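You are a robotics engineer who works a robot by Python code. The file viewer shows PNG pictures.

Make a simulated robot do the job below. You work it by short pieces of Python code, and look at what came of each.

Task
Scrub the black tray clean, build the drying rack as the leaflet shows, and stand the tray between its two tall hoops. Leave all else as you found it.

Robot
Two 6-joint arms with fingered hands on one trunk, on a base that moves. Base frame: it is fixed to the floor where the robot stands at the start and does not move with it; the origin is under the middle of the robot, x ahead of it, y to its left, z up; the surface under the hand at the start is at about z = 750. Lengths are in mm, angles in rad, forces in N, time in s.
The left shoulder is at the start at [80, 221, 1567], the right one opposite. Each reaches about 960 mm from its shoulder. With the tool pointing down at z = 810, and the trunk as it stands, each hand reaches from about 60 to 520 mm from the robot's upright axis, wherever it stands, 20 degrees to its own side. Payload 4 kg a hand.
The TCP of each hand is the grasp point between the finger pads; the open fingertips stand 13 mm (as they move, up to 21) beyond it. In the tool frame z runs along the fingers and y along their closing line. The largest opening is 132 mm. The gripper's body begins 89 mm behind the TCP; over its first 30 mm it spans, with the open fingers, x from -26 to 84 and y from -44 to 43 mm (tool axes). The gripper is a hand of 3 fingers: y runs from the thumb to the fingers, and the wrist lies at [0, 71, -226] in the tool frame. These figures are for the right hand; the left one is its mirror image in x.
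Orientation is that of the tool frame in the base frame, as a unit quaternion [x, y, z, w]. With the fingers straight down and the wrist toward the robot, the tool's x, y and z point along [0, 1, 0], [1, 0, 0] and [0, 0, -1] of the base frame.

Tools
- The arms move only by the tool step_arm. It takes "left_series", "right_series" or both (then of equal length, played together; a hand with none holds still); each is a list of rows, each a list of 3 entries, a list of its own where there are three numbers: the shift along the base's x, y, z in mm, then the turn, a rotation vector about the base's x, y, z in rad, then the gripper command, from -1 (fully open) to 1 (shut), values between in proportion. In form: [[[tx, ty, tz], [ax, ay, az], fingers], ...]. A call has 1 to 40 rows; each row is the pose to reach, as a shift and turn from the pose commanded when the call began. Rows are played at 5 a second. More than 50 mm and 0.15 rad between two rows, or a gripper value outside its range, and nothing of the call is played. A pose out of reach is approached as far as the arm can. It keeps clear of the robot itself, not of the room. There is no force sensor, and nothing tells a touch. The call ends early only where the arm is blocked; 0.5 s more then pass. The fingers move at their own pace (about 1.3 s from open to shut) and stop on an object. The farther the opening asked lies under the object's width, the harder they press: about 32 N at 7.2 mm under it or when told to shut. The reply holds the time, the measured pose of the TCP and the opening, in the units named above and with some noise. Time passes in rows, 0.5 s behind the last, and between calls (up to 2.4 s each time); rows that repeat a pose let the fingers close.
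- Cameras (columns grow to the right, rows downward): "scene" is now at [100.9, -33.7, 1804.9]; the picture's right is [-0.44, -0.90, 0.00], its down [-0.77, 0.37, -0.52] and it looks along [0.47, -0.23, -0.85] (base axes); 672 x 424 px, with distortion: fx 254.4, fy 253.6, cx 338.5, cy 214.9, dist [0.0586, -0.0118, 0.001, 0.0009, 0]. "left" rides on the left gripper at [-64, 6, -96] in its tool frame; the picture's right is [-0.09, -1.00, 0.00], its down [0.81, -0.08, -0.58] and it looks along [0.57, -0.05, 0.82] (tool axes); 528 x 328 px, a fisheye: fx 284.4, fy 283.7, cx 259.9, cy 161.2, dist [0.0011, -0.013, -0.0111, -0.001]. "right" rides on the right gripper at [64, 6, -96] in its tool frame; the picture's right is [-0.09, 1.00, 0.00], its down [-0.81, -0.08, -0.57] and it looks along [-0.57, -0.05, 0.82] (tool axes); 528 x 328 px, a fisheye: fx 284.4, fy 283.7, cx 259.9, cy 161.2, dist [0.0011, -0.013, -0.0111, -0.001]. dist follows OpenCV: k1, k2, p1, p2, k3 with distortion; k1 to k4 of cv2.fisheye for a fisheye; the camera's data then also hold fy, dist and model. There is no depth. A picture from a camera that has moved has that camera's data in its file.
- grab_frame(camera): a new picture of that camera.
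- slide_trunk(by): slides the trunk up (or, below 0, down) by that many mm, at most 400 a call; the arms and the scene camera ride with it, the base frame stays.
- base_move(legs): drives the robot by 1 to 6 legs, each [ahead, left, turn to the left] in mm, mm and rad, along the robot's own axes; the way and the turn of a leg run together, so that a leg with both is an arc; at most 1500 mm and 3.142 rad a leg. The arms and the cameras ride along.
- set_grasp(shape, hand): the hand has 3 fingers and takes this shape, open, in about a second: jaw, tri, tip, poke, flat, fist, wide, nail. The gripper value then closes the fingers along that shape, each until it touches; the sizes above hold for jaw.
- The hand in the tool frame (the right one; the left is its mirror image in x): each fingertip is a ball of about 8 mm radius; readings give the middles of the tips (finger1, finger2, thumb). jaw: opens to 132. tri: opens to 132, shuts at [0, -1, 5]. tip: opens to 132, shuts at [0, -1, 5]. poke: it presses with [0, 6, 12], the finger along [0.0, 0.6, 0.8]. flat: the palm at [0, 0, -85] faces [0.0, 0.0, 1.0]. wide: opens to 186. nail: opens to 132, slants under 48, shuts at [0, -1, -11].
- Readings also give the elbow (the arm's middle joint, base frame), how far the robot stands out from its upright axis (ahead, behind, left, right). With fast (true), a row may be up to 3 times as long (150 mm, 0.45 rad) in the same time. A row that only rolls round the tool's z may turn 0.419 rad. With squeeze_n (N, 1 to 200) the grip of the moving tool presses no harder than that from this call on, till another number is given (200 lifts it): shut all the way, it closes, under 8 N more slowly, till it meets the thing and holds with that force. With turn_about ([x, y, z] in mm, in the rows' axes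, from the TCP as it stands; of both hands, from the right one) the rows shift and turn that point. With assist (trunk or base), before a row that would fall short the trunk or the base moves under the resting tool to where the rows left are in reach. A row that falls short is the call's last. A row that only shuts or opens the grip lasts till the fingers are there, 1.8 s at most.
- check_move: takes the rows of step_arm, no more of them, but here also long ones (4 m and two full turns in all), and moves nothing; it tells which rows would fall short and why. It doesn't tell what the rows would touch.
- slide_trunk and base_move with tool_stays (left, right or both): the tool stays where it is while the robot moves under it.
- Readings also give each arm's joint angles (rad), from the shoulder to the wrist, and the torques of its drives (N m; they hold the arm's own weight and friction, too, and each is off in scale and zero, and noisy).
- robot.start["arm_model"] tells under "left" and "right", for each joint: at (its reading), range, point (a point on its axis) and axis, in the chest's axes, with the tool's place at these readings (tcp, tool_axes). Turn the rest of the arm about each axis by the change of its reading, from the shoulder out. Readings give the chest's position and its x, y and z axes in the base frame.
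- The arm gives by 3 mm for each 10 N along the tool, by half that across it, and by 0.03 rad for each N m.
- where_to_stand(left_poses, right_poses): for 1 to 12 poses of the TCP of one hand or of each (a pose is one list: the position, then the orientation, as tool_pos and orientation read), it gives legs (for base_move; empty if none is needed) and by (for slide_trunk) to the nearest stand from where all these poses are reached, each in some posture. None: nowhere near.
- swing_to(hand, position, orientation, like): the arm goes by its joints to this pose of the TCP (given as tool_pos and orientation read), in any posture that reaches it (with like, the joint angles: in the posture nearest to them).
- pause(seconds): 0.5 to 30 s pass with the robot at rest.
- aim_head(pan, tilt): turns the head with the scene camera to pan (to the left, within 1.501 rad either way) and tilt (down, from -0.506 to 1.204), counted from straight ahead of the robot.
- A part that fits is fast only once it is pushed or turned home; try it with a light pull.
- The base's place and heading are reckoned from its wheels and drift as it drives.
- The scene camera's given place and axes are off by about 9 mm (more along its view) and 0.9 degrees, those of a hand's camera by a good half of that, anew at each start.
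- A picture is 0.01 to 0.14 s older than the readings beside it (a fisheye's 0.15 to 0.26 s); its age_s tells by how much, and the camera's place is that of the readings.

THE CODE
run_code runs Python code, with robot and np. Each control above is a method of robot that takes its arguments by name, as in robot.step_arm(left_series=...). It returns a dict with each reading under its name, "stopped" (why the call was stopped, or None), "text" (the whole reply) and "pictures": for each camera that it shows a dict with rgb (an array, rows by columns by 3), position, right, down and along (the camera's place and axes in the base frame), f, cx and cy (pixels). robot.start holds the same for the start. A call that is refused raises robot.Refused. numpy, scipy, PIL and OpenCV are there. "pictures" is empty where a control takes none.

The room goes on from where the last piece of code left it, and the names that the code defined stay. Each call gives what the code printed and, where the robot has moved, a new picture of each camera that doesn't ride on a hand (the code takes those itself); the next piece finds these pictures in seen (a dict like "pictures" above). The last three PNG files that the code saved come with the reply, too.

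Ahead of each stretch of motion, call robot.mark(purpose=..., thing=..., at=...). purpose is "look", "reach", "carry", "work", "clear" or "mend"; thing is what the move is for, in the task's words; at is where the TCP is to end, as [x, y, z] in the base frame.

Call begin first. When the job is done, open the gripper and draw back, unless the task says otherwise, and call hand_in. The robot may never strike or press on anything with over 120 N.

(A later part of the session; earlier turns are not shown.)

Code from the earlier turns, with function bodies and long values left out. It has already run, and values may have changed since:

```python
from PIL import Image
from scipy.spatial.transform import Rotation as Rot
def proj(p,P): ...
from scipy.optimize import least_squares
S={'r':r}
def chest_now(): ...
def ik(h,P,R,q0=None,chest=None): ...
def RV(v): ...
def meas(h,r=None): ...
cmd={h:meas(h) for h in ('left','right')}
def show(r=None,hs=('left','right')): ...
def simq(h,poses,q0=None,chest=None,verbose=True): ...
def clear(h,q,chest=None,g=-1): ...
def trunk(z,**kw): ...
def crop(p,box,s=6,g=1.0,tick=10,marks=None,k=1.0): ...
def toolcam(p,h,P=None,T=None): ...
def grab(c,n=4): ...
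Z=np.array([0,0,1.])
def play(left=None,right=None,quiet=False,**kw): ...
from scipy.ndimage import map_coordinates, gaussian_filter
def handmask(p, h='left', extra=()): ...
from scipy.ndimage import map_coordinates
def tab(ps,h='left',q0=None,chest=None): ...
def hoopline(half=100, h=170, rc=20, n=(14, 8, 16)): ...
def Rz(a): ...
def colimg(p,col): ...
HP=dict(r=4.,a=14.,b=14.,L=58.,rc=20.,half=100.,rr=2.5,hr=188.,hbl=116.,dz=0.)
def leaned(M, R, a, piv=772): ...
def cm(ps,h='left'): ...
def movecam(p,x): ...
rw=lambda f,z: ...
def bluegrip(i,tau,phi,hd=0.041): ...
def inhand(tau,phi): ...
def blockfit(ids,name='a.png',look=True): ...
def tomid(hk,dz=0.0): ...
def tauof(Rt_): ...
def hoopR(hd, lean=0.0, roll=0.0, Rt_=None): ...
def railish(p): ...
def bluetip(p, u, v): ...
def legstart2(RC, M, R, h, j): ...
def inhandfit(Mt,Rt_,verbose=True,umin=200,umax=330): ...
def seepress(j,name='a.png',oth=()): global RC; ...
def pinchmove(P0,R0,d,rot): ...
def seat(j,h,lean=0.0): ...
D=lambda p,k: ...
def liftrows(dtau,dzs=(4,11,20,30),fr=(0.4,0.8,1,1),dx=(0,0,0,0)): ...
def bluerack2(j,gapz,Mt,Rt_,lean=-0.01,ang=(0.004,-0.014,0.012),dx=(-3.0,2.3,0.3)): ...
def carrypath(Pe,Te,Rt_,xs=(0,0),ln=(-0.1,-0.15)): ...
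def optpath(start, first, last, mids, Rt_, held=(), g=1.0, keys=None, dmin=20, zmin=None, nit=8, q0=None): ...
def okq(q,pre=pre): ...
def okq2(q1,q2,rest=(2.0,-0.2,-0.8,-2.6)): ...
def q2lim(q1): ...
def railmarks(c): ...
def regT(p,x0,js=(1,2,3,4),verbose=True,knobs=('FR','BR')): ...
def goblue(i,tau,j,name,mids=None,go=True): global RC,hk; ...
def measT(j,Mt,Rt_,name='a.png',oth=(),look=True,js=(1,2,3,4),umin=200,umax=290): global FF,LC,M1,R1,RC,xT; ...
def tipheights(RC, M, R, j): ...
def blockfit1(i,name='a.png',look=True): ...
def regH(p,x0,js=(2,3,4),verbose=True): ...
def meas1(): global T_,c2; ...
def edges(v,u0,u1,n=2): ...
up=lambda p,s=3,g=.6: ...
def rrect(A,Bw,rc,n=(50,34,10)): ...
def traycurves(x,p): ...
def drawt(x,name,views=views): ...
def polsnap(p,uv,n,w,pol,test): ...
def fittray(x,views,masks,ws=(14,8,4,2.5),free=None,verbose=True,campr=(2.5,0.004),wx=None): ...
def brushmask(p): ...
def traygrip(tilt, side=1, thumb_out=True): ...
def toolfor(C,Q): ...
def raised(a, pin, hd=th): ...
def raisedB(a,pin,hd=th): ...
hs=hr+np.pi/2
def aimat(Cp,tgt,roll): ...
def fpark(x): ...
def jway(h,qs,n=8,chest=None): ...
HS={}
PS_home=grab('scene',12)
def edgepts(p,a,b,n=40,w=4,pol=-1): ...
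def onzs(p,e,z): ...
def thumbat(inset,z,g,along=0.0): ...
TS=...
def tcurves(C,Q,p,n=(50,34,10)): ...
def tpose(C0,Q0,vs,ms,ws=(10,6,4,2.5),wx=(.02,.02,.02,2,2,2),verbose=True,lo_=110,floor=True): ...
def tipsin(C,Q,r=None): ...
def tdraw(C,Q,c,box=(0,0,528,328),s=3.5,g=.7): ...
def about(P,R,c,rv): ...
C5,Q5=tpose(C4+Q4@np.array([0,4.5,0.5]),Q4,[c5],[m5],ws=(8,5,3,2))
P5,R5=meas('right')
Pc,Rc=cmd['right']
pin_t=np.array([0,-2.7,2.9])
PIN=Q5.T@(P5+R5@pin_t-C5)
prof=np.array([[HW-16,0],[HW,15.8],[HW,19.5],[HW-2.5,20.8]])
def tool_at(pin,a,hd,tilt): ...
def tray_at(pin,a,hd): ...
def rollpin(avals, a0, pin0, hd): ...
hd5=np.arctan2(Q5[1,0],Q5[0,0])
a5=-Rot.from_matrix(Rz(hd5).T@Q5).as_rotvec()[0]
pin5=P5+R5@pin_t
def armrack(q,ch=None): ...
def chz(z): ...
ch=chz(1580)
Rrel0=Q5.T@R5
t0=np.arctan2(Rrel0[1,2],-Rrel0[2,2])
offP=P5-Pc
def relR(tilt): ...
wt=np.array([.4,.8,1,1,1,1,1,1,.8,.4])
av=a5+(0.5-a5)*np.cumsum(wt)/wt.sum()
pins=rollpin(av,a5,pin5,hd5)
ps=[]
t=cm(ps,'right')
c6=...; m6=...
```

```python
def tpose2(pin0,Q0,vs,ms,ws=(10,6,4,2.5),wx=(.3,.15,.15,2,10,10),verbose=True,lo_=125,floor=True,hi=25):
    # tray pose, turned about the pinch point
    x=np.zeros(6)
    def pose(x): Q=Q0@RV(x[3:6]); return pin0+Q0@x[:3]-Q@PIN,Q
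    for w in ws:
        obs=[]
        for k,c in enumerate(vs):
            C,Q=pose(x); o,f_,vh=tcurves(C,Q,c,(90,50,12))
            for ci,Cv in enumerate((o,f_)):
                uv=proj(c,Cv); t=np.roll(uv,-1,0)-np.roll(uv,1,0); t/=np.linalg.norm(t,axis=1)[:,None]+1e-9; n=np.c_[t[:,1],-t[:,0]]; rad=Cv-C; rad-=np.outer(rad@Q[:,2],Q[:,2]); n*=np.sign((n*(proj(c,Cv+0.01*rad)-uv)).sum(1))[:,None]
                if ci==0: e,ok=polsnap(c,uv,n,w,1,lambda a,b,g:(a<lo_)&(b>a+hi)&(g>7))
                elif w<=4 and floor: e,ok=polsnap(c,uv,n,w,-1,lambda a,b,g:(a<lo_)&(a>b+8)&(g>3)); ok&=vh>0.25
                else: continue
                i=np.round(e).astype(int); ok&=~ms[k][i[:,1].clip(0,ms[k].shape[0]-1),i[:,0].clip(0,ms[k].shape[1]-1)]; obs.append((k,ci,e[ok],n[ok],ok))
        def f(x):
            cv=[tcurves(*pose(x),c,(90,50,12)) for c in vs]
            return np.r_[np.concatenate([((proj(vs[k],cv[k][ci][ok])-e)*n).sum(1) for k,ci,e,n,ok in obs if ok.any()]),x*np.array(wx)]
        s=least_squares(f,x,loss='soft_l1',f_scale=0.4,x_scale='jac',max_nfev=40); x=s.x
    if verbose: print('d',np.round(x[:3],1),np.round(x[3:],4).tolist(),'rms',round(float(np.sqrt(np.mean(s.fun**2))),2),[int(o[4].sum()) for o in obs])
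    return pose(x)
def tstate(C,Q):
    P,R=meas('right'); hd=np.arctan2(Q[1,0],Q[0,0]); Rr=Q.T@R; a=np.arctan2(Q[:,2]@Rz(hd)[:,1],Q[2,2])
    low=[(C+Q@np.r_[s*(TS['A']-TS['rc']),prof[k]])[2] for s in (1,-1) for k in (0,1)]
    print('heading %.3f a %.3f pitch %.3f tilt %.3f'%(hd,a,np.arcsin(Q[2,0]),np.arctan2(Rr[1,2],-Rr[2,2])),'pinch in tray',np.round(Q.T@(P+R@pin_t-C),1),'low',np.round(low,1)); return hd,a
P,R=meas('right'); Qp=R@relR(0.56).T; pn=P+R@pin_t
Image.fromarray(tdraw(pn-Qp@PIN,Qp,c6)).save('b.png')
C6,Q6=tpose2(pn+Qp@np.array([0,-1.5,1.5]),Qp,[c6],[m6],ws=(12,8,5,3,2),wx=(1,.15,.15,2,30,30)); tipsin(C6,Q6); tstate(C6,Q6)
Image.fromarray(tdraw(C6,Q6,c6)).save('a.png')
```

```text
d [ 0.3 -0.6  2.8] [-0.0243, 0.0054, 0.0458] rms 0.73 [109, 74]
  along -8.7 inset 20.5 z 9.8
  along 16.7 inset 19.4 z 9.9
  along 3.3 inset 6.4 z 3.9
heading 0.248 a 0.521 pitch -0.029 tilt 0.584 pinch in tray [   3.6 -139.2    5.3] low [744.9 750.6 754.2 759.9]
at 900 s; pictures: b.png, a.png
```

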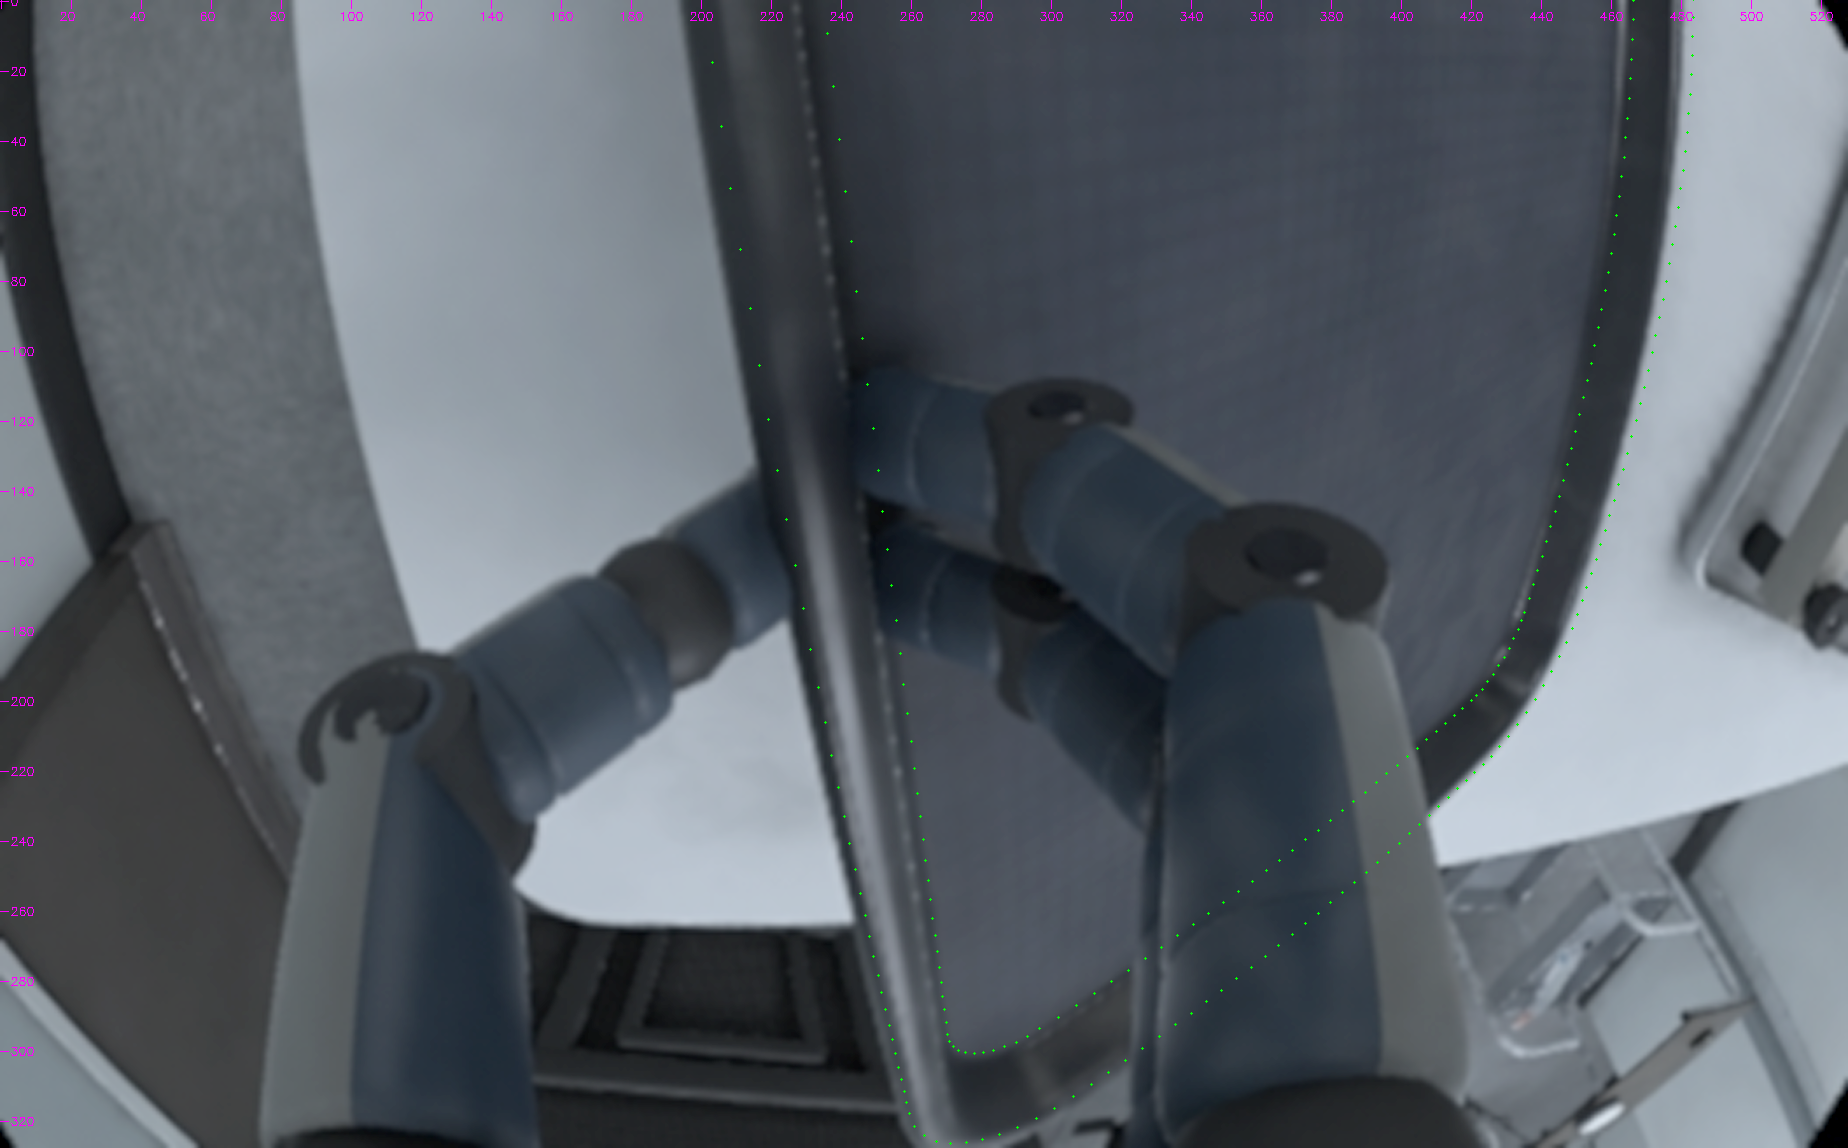

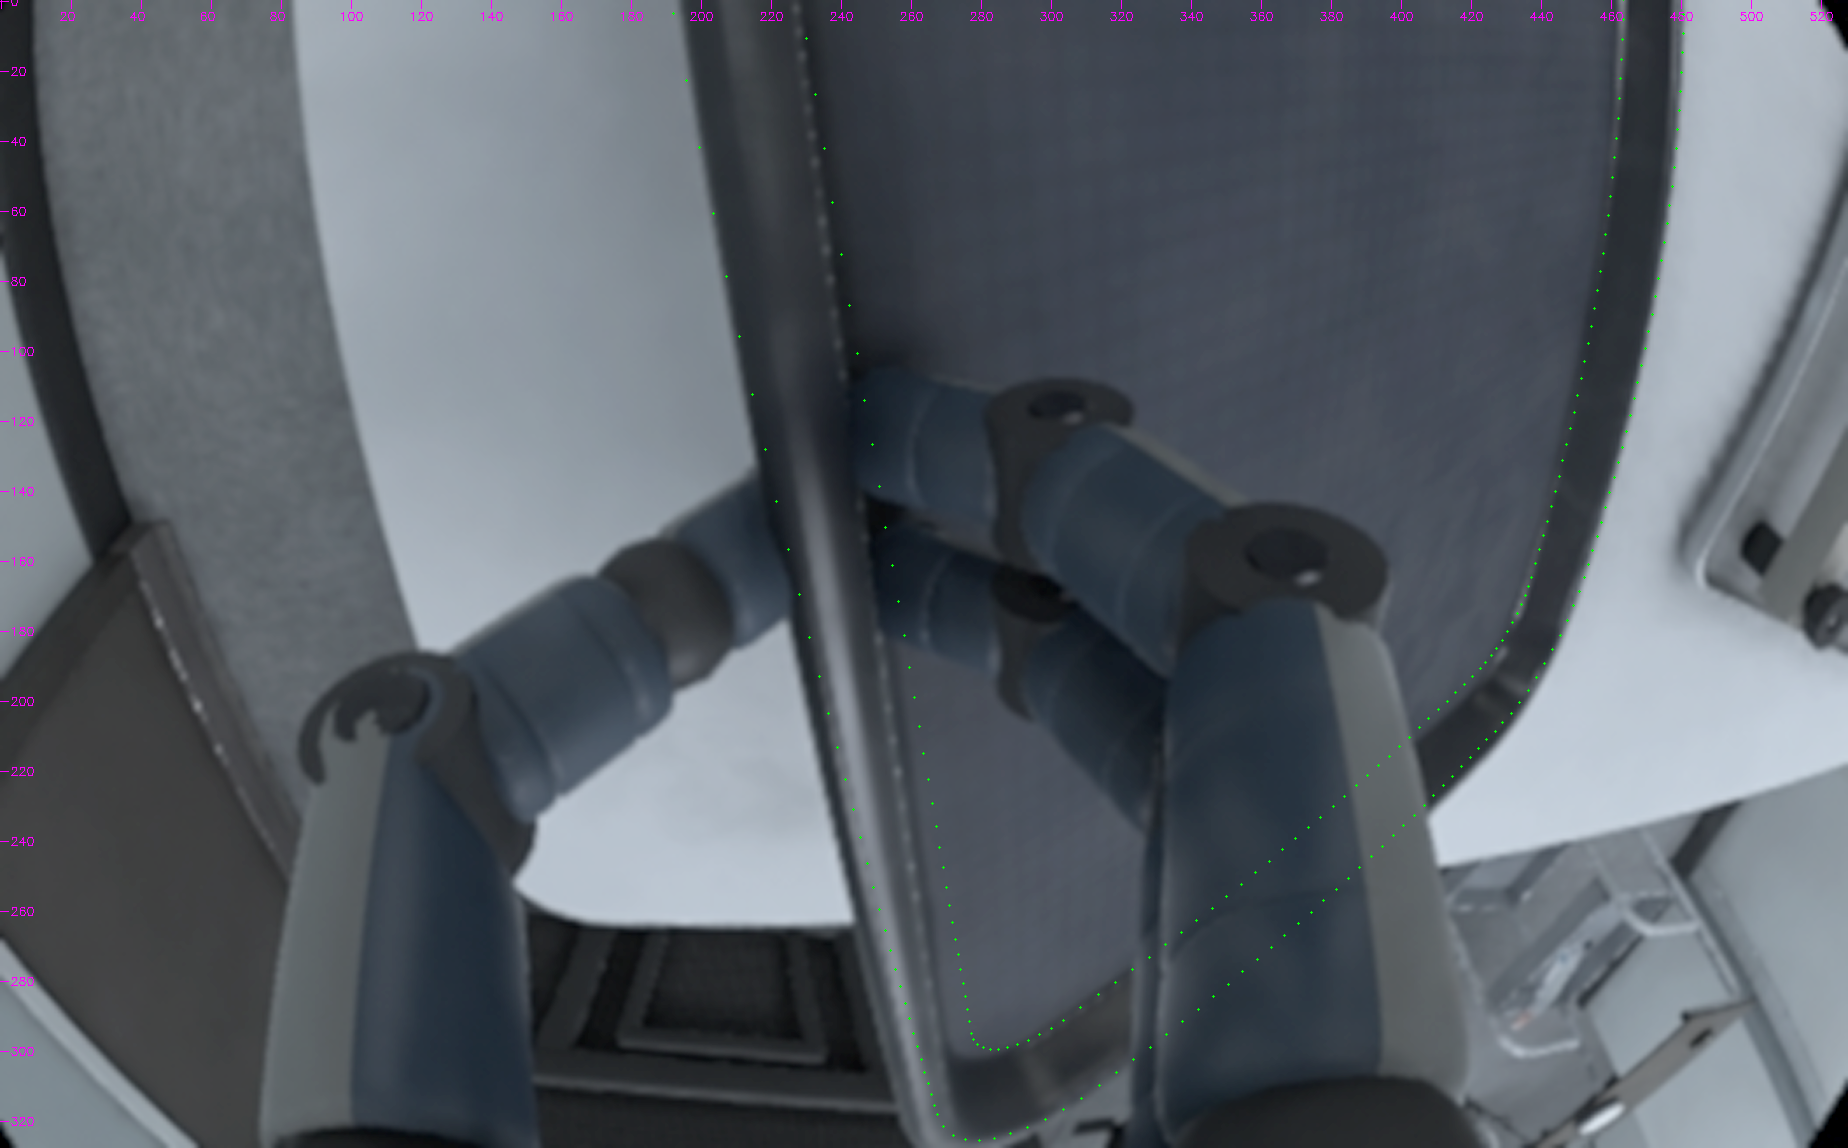

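```python
m6b=m6.copy(); m6b[258:,:275]=True; m6b[312:,:]=True
C6,Q6=tpose2(pn+Qp@np.array([0,-1.5,1.5]),Qp,[c6],[m6b],ws=(5,4,3,2),wx=(1,.15,.15,2,30,30)); tipsin(C6,Q6); tstate(C6,Q6)
Image.fromarray(tdraw(C6,Q6,c6)).save('a.png')
```

```text
d [-0.  -0.7 -1.9] [-0.0072, -0.004, 0.001] rms 0.56 [97, 75]
  along -8.8 inset 20.0 z 14.5
  along 16.6 inset 20.0 z 14.3
  along 3.7 inset 6.3 z 8.7
heading 0.213 a 0.504 pitch 0.001 tilt 0.567 pinch in tray [   3.8 -139.2   10. ] low [749.3 755.4 749.1 755.2]
at 900 s; pictures: a.png
```

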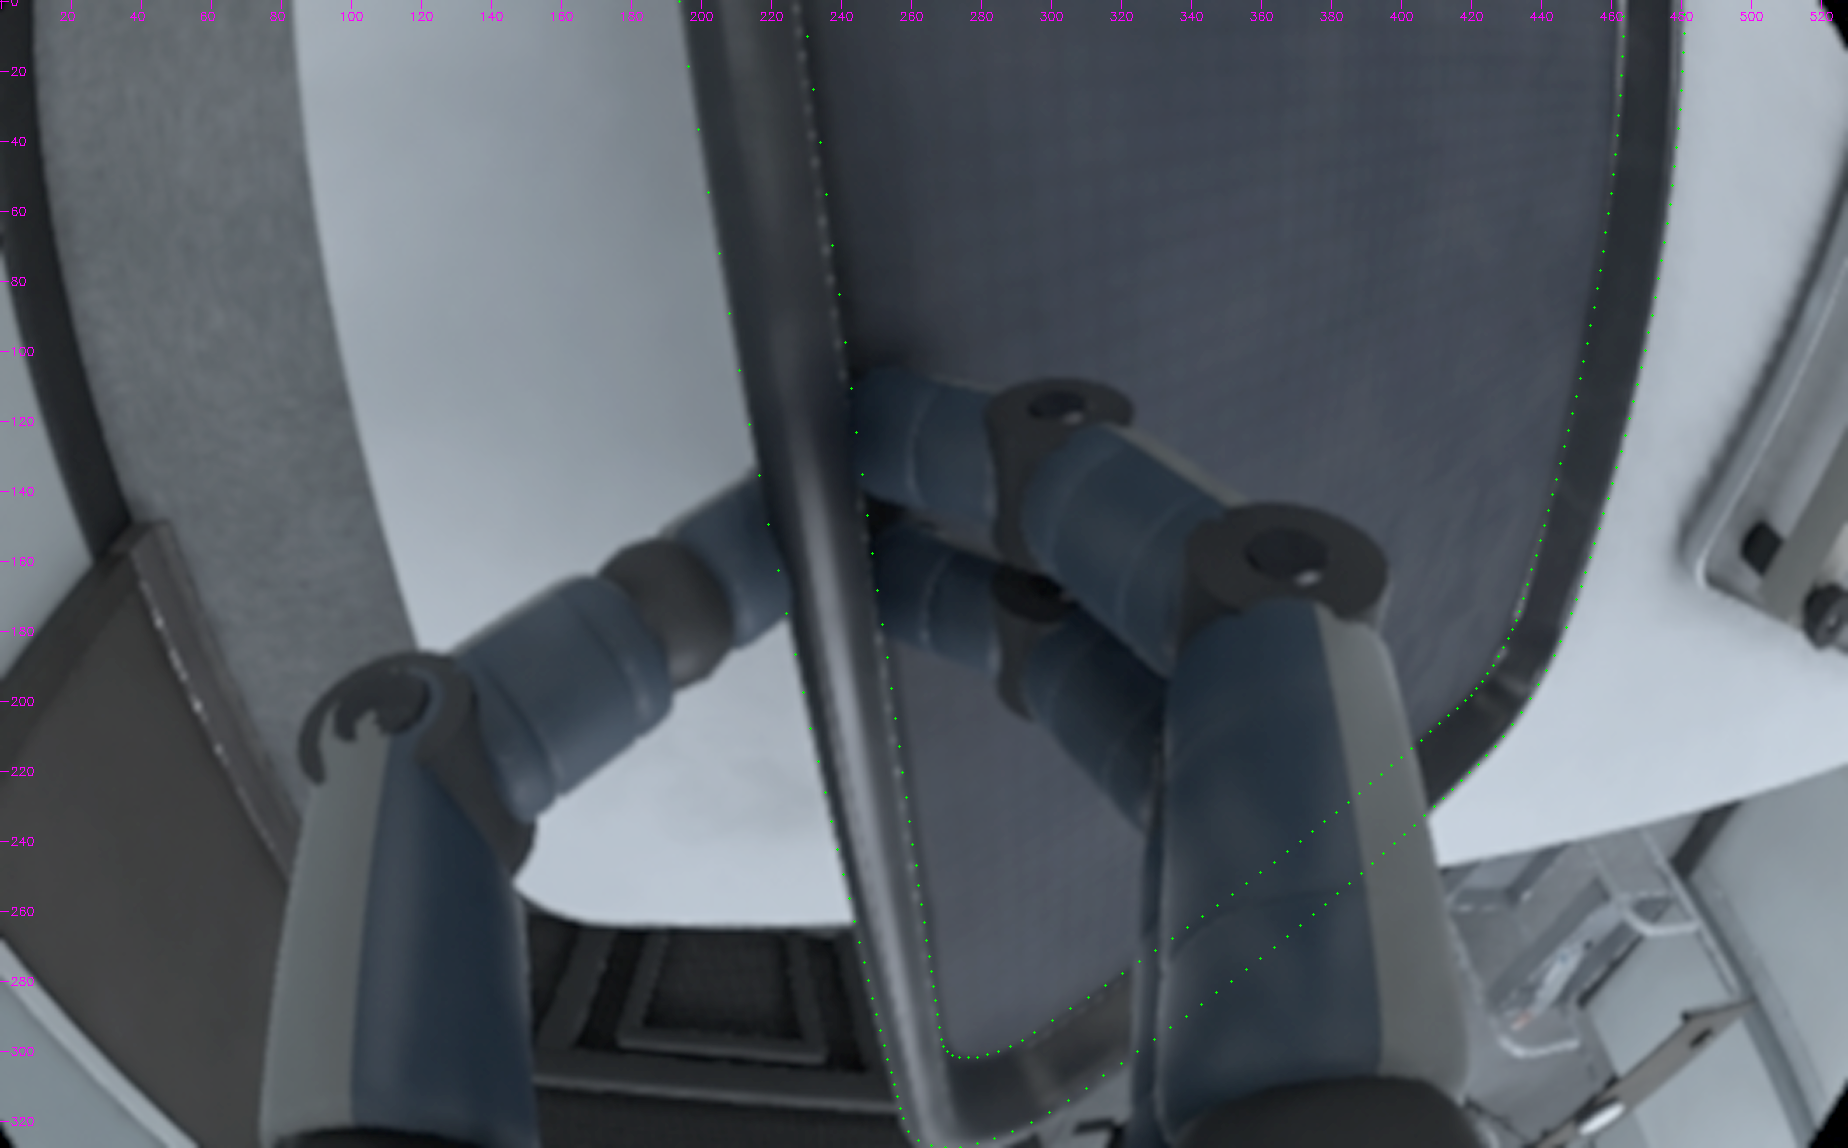

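```python
before=meas('right'); cb_=cmd['right']
r=trunk(1580,tool_stays='right'); print(r['text'][:300]); show()
print('moved',meas('right')[0]-before[0])
V7=grab('right',12); c7=toolcam(V7,'right'); m7=handmask(V7,'right'); m7[258:,:275]=True; m7[312:,:]=True; print(S['r']['right_fingertips'])
P,R=meas('right'); PIN=Q6.T@(before[0]+before[1]@pin_t-C6); Qp=R@(Q6.T@before[1]).T
C7,Q7=tpose2(P+R@pin_t,Qp,[c7],[m7],ws=(6,4,3,2),wx=(1,.15,.15,2,30,30)); tipsin(C7,Q7); tstate(C7,Q7)
Image.fromarray(tdraw(C7,Q7,c7,s=2.5)).save('a.png')
```

```text
chest [392.2, 59.3, 1577.1] None
t: 904.4
left_tool_pos: [1032.8, 467.9, 1175.6]
left_orientation: [0.889, -0.325, 0.03, 0.322]
left_finger_gap: 106.1
left_shape: jaw
left_fingertips: [[-12.7, 59.6, 5.7], [11.9, 59.6, 5.9], [-0.1, -61.7, 4.4]]
left_joint angles: [0.819, 0.651, 0.0, 1.307, 0.211, -1.765, -2.669]
left_joint torques: 
left t 904.4 pos [1032.8  467.9 1175.6] err [0. 0. 0.] rot [0.0, 0.0, 0.0] gap 106.1 q [ 0.82  0.65  0.    1.31  0.21 -1.76 -2.67] tq [ 0.02 15.53  0.58  5.44  0.29 -0.02  0.01]
right t 904.4 pos [ 889.5 -402.6  892.6] err [0. 0. 0.] rot [0.0, 0.0, 0.0] gap 8.6 q [ 0.08  0.39  0.    0.94 -0.63 -1.05 -1.89] tq [-0.72 16.58  0.4   8.45 -0.89  0.19 -0.06]
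moved [ 0.1 -1.8 -0.9]
[[11.9, 5.0, 2.2], [-12.3, 5.2, 3.4], [0.1, -8.2, 0.9]]
d [ 0.  -1.7  1.2] [0.0075, -0.0015, 0.0011] rms 0.59 [98, 76]
  along -8.1 inset 19.9 z 13.6
  along 16.1 inset 20.8 z 12.4
  along 3.7 inset 8.1 z 7.6
heading 0.217 a 0.504 pitch -0.004 tilt 0.560 pinch in tray [   3.8 -137.5    8.8] low [749.6 755.7 750.7 756.8]
at 904 s; pictures: scene, a.png
```

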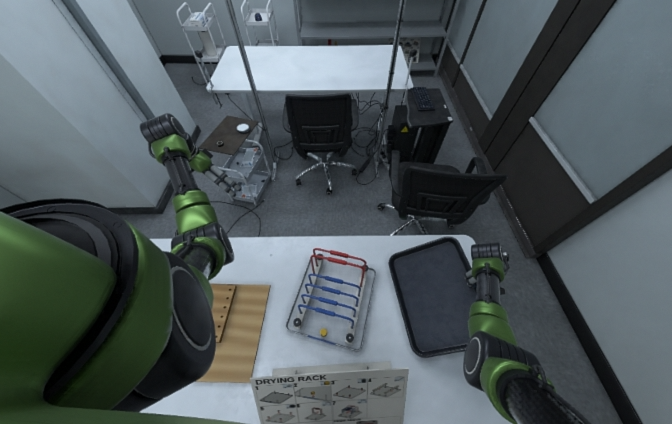

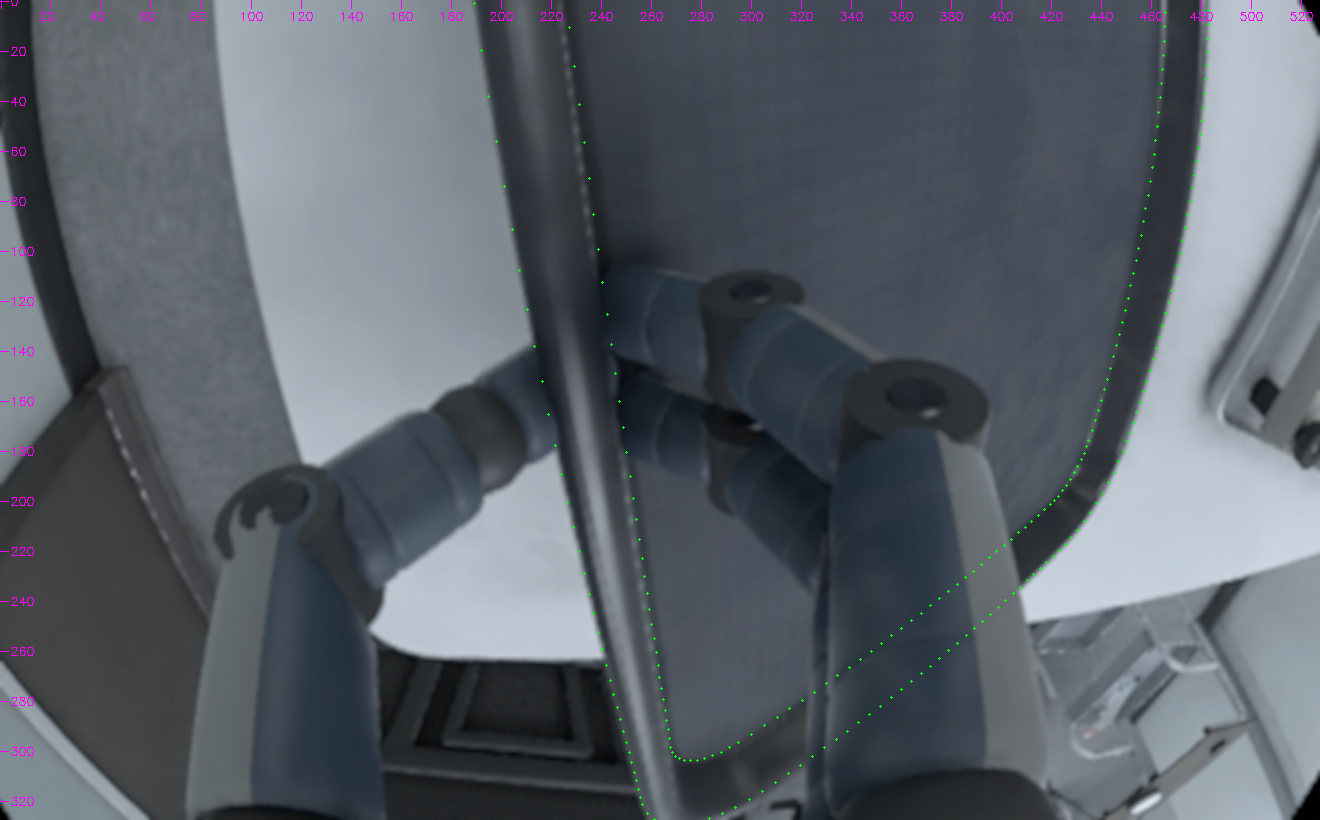

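```python
P7,R7=meas('right'); PIN=Q7.T@(P7+R7@pin_t-C7); hd7=0.214; a7=0.504; Q7n=Rz(hd7)@RV([-a7,0,0]); Rrel0=Q7n.T@R7; t0=np.arctan2(Rrel0[1,2],-Rrel0[2,2]); pin7=P7+R7@pin_t
wt=np.array([.4,.8]+[1]*11+[.8,.6]); av=a7+(1.54-a7)*np.cumsum(wt)/wt.sum(); pins=rollpin(av,a7,pin7,hd7)
ps=[]
for k,(a,pn) in enumerate(zip(av,pins)):
    tl=t0+(0.58-t0)*(a-a7)/(1.54-a7); P,R=tool_at(pn+Z*(1.5+2.5*max(0,k-11)),a,hd7,tl); ps.append((P,R,1.0))
for dz in (6,13,17): ps.append((P+Z*dz,R,1.0))
tab(ps,'right'); t=cm(ps,'right'); print(t)
qs=simq('right',ps); print([armrack(q) for q in qs])
if t.startswith('every'):
    play(right=ps)
    V8=grab('right',4); c8=toolcam(V8,'right'); m8=handmask(V8,'right'); print(S['r']['right_fingertips'])
    P,R=meas('right'); Qp=R@relR(0.58).T
    Image.fromarray(tdraw(P+R@pin_t-Qp@PIN,Qp,c8,s=3)).save('a.png')
```

```text
1 [ 889 -398  901] 3.36 [ 0.07  0.37  0.98 -0.66 -1.07 -1.88] 168
2 [ 887 -389  915] 3.36 [ 0.03  0.32  1.08 -0.71 -1.12 -1.85] 155
3 [ 884 -376  931] 3.36 [-0.03  0.27  1.19 -0.79 -1.18 -1.81] 141
4 [ 881 -362  946] 3.36 [-0.09  0.22  1.27 -0.86 -1.23 -1.77] 130
5 [ 877 -347  961] 3.36 [-0.15  0.19  1.33 -0.94 -1.29 -1.73] 121
6 [ 874 -331  975] 3.36 [-0.22  0.16  1.38 -1.02 -1.34 -1.69] 114
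7 [ 870 -314  988] 3.36 [-0.29  0.14  1.41 -1.1  -1.41 -1.65] 108
8 [ 866 -296 1000] 3.36 [-0.36  0.13  1.43 -1.18 -1.47 -1.61] 104
9 [ 862 -277 1011] 3.36 [-0.44  0.12  1.43 -1.25 -1.53 -1.57] 101
10 [ 858 -257 1019] 3.36 [-0.51  0.12  1.41 -1.33 -1.6  -1.54] 98
11 [ 854 -237 1027] 3.36 [-0.58  0.13  1.38 -1.4  -1.67 -1.5 ] 96
12 [ 849 -216 1032] 3.36 [-0.65  0.15  1.33 -1.46 -1.74 -1.47] 94
13 [ 844 -195 1039] 3.36 [-0.72  0.17  1.27 -1.52 -1.82 -1.45] 93
14 [ 841 -178 1044] 3.36 [-0.77  0.2   1.22 -1.57 -1.87 -1.43] 92
15 [ 838 -166 1047] 3.36 [-0.8   0.22  1.17 -1.6  -1.91 -1.41] 92
16 [ 838 -166 1053] 3.36 [-0.8   0.21  1.19 -1.6  -1.91 -1.43] 93
17 [ 838 -166 1060] 3.36 [-0.8   0.21  1.22 -1.61 -1.91 -1.46] 95
18 [ 838 -166 1064] 3.36 [-0.8   0.2   1.24 -1.62 -1.91 -1.47] 96
every row is in reach
right rows 18 worst err 0.0 max jump 0.1 end [-0.8   0.2   0.    1.24 -1.62 -1.91 -1.47] min [-0.8   0.12  0.    0.98 -1.62 -1.91 -1.88] max [ 0.07  0.37  0.    1.43 -0.66 -1.07 -1.41]
[312, 297, 278, 259, 241, 223, 205, 187, 170, 154, 139, 126, 117, 112, 108, 113, 119, 122]
right t 908.5 pos [ 838.7 -165.3 1065. ] err [0.72 0.25 1.07] rot [0.002, 0.005, 0.005] gap 8.0 q [-0.81  0.2   0.    1.25 -1.62 -1.91 -1.48] tq [-1.02 13.64  0.42  8.46 -1.75 -0.06 -0.11]
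[[11.8, 5.9, 3.7], [-12.3, 5.2, 3.4], [0.0, -6.2, 0.2]]
at 908 s; pictures: scene, a.png
```

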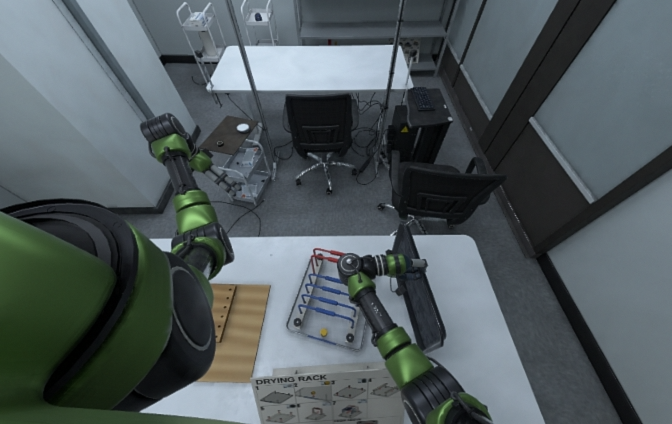

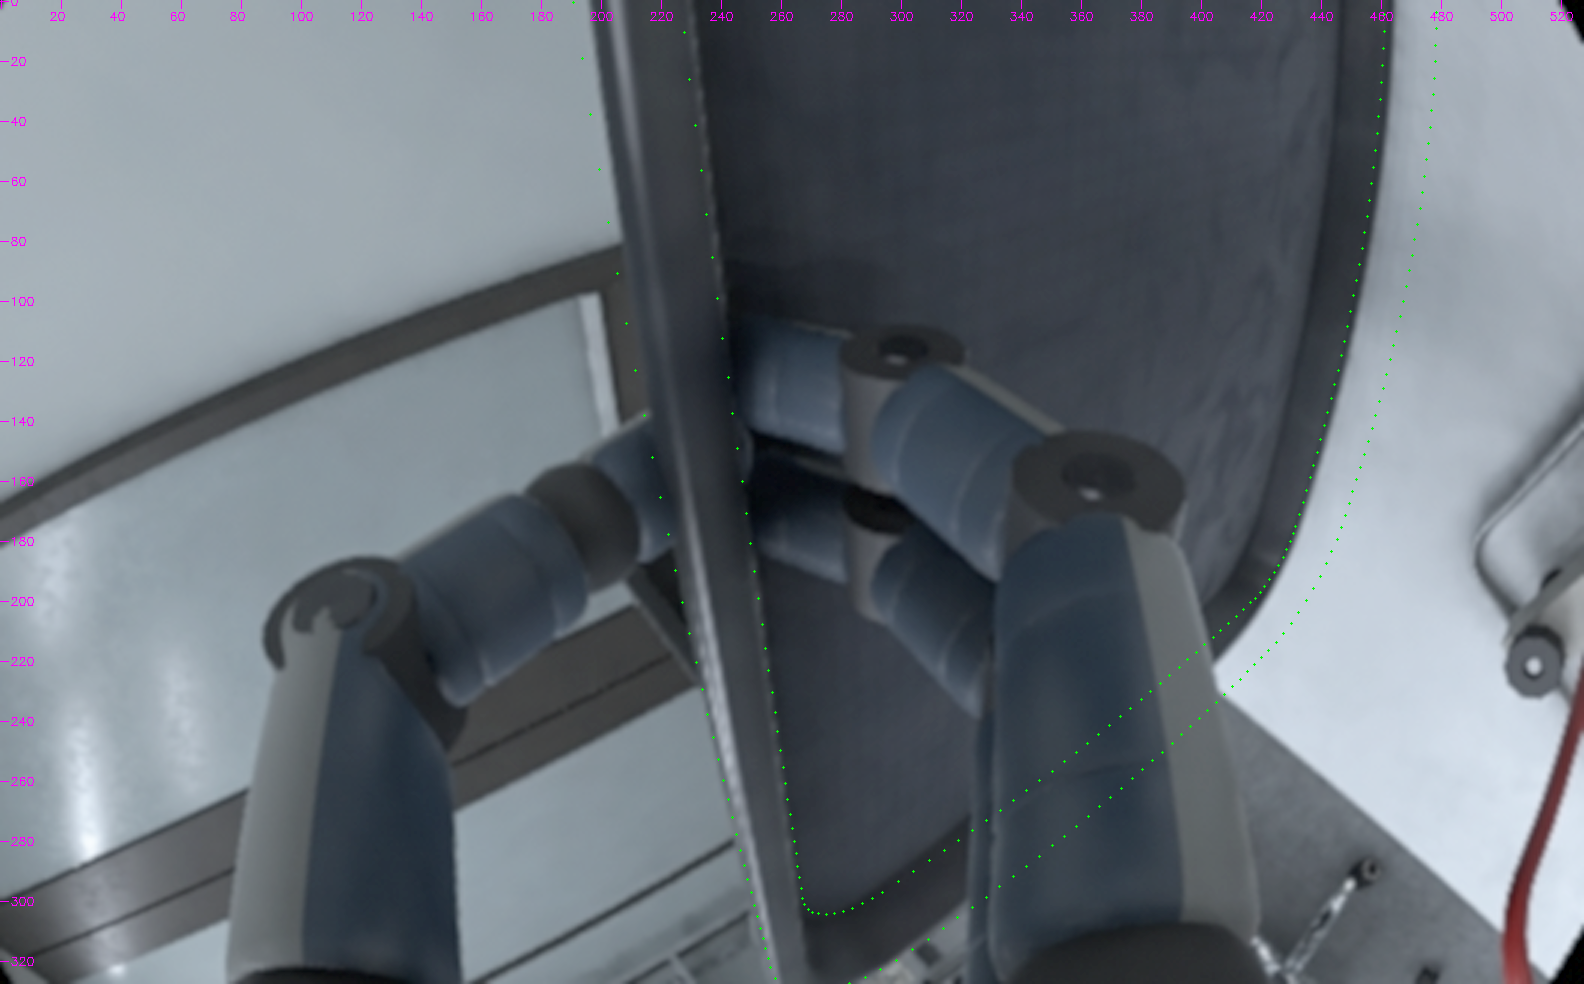

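```python
def lookT(n=8,ws=(12,8,5,3,2),tilt=None,extra=None,verbose=True):
    global PIN,Rrel0,t0
    V=grab('right',n); c=toolcam(V,'right'); m=handmask(V,'right')
    if extra is not None: m=m|extra
    P,R=meas('right'); Qp=R@relR(t0 if tilt is None else tilt).T
    C,Q=tpose2(P+R@pin_t,Qp,[c],[m],ws=ws,wx=(1,.15,.15,2,30,30),verbose=verbose); return C,Q,c
ex=np.zeros((328,528),bool); ex[300:,:]=True; ex[75:235,:236]=True
Ca,Qa,ca_=lookT(tilt=0.66,extra=ex); tipsin(Ca,Qa); tstate(Ca,Qa)
C8,Q8=tpose2(P+R@pin_t,R@relR(0.66).T,[c8],[m8|ex],ws=(12,8,5,3,2),wx=(1,.15,.15,2,30,30)); tstate(C8,Q8)
Image.fromarray(tdraw(Ca,Qa,ca_,s=3)).save('a.png')
LL=grab('left',8); cl=toolcam(LL,'left'); SS=grab('scene',8)
Image.fromarray(tdraw(Ca,Qa,cl,(0,0,300,200),5)).save('b.png')
Image.fromarray(tdraw(Ca,Qa,SS,(320,200,480,370),7)).save('c.png')
```

```text
d [0.1 0.4 2. ] [0.0051, 0.0099, 0.0172] rms 0.58 [98, 64]
  along -8.0 inset 20.7 z 11.4
  along 16.1 inset 19.8 z 11.2
  along 3.7 inset 8.9 z 6.8
heading 0.209 a 1.612 pitch -0.022 tilt 0.655 pinch in tray [   3.7 -137.9    6.8] low [789.6 772.9 796.4 779.8]
d [0.1 0.5 1.9] [0.0054, 0.01, 0.0168] rms 0.59 [98, 64]
heading 0.208 a 1.612 pitch -0.021 tilt 0.655 pinch in tray [   3.7 -138.     6.9] low [789.6 773.  796.3 779.7]
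at 908 s; pictures: a.png, b.png, c.png
```

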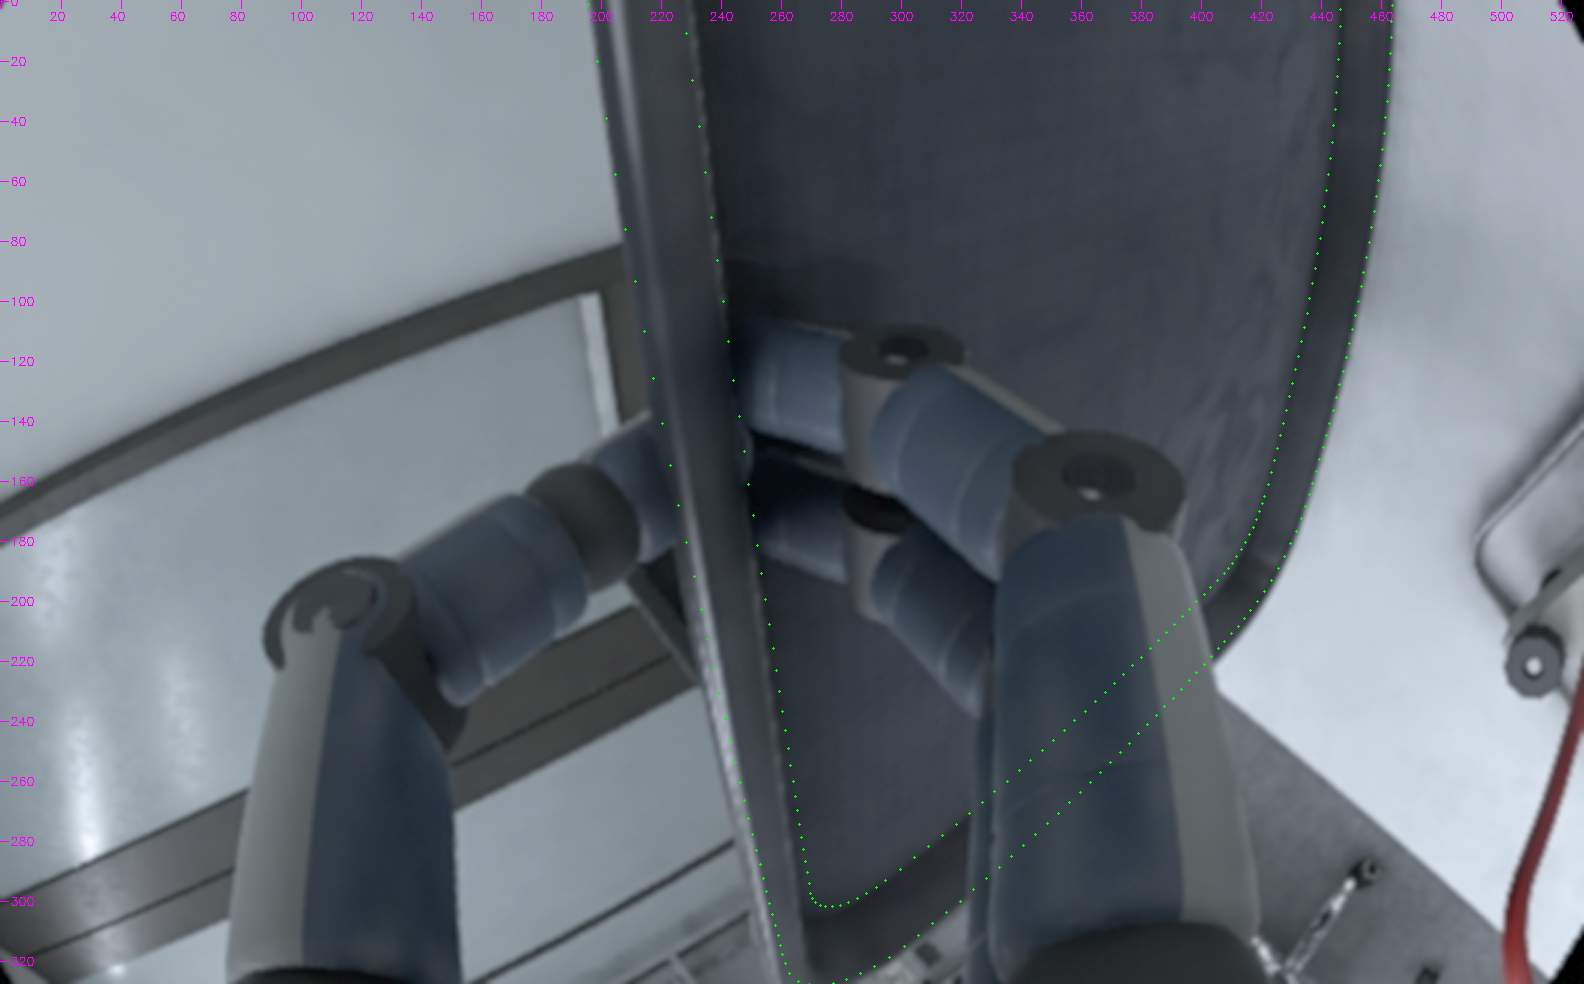

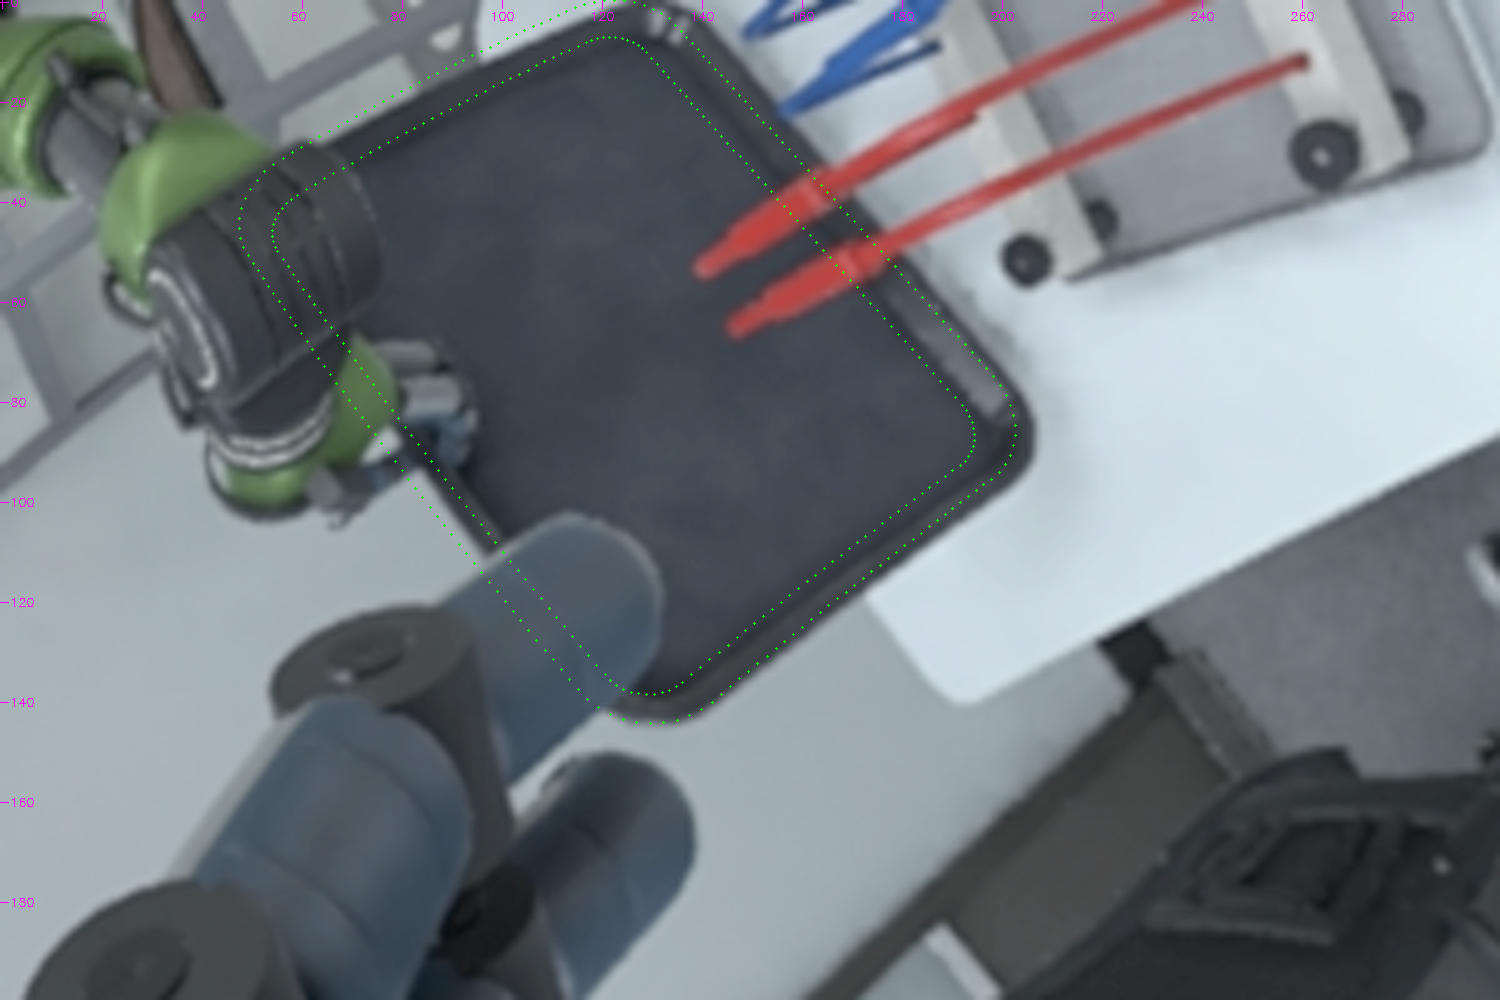

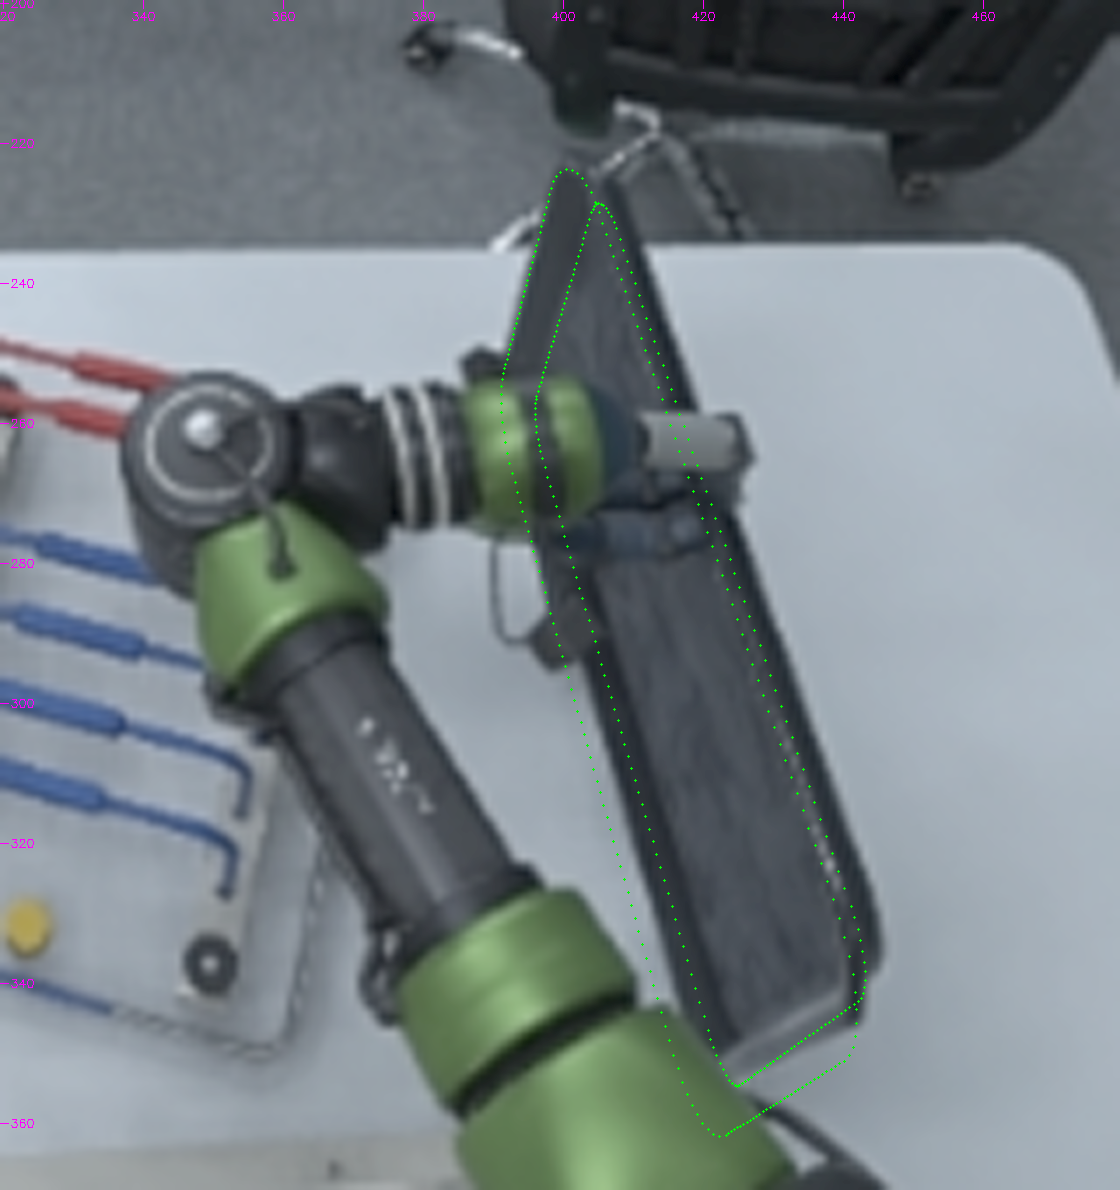

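```python
def hoopset(dl=None):
    out=[]
    for j in (6,5,4,3,2,1):
        M,R=HS[j]
        if dl is not None and j in dl: M,R=leaned(M,R,dl[j],795)
        out.append((M,R,(M[2]-803.7,-.45),'r' if j>4 else 'b'))
    return out
def centre_err(c,col,Hs,mask=None):
    im=np.clip(gaussian_filter(colimg(c,col),0.8)-0.03,0,.3); tot=0
    C=np.vstack([M+cc@R.T for M,R,h,k in Hs if k==col for cc in hoopline(100,h[0],HP['rc'],(30,8,12)).values()]); return im,C
def regcam(c,sp=(3,0.012),rng=8,mask=None,tr=(250,900),verbose=True):
    Hs=hoopset(); ims=[centre_err(c,k,Hs) for k in 'rb']; best=(-1,)
    for du in np.arange(-rng,rng+.1,.5):
        for dv in np.arange(-rng,rng+.1,.5):
            v=0
            for im,C in ims: uv=proj(c,C); v+=map_coordinates(im,[uv[:,1]+dv,uv[:,0]+du],order=1,cval=0).sum()
            if v>best[0]: best=(v,du,dv)
    Call=np.vstack([C for im,C in ims]); uv0=proj(c,Call)+best[1:]
    x0=least_squares(lambda x:np.r_[(proj(movecam(c,x),Call)-uv0).ravel()*.2,x[:3]/sp[0]*3,x[3:]/sp[1]],np.zeros(6)).x
    from scipy.optimize import minimize
    sc=np.array([1,1,1,.002,.002,.002])
    def cost(y):
        x=y*sc; cc=movecam(c,x); v=0
        for im,C in ims: uv=proj(cc,C); v+=map_coordinates(im,[uv[:,1],uv[:,0]],order=3,cval=0,prefilter=False).sum()
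        return -v*8+((x[:3]/sp[0])**2).sum()+((x[3:]/sp[1])**2).sum()
    x=minimize(cost,x0/sc,method='Powell',options=dict(xtol=.02,ftol=1e-5)).x*sc
    if verbose: print('reg',best[1:],np.round(x[:3],1),np.round(x[3:],4).tolist())
    return movecam(c,x),x
def hoopdots(c,Hs=None): return list(proj(c,np.vstack([M+cc@R.T for M,R,h,k in (Hs or hoopset()) for cc in hoopline(100,h[0],HP['rc'],(24,6,10)).values()])))
clr,xL=regcam(cl); scr,xS=regcam(PS_home,sp=(8,0.016))
o,f_,vh=tcurves(Ca,Qa,clr)
Image.fromarray(crop(clr,(0,0,300,200),6,.8,20,hoopdots(clr)+list(proj(clr,o)))).save('a.png')
ssr=movecam(SS,xS); o,f_,vh=tcurves(Ca,Qa,ssr)
Image.fromarray(crop(ssr,(280,210,460,370),9,.8,20,hoopdots(ssr)+list(proj(ssr,o)))).save('b.png')
```

```text
reg (np.float64(2.5), np.float64(-3.5)) [2.5 3.5 2.4] [-0.0112, -0.0035, 0.0012]
reg (np.float64(0.0), np.float64(-1.0)) [2.1 0.3 5.6] [0.0058, 0.0086, -0.0182]
at 908 s; pictures: a.png, b.png
```

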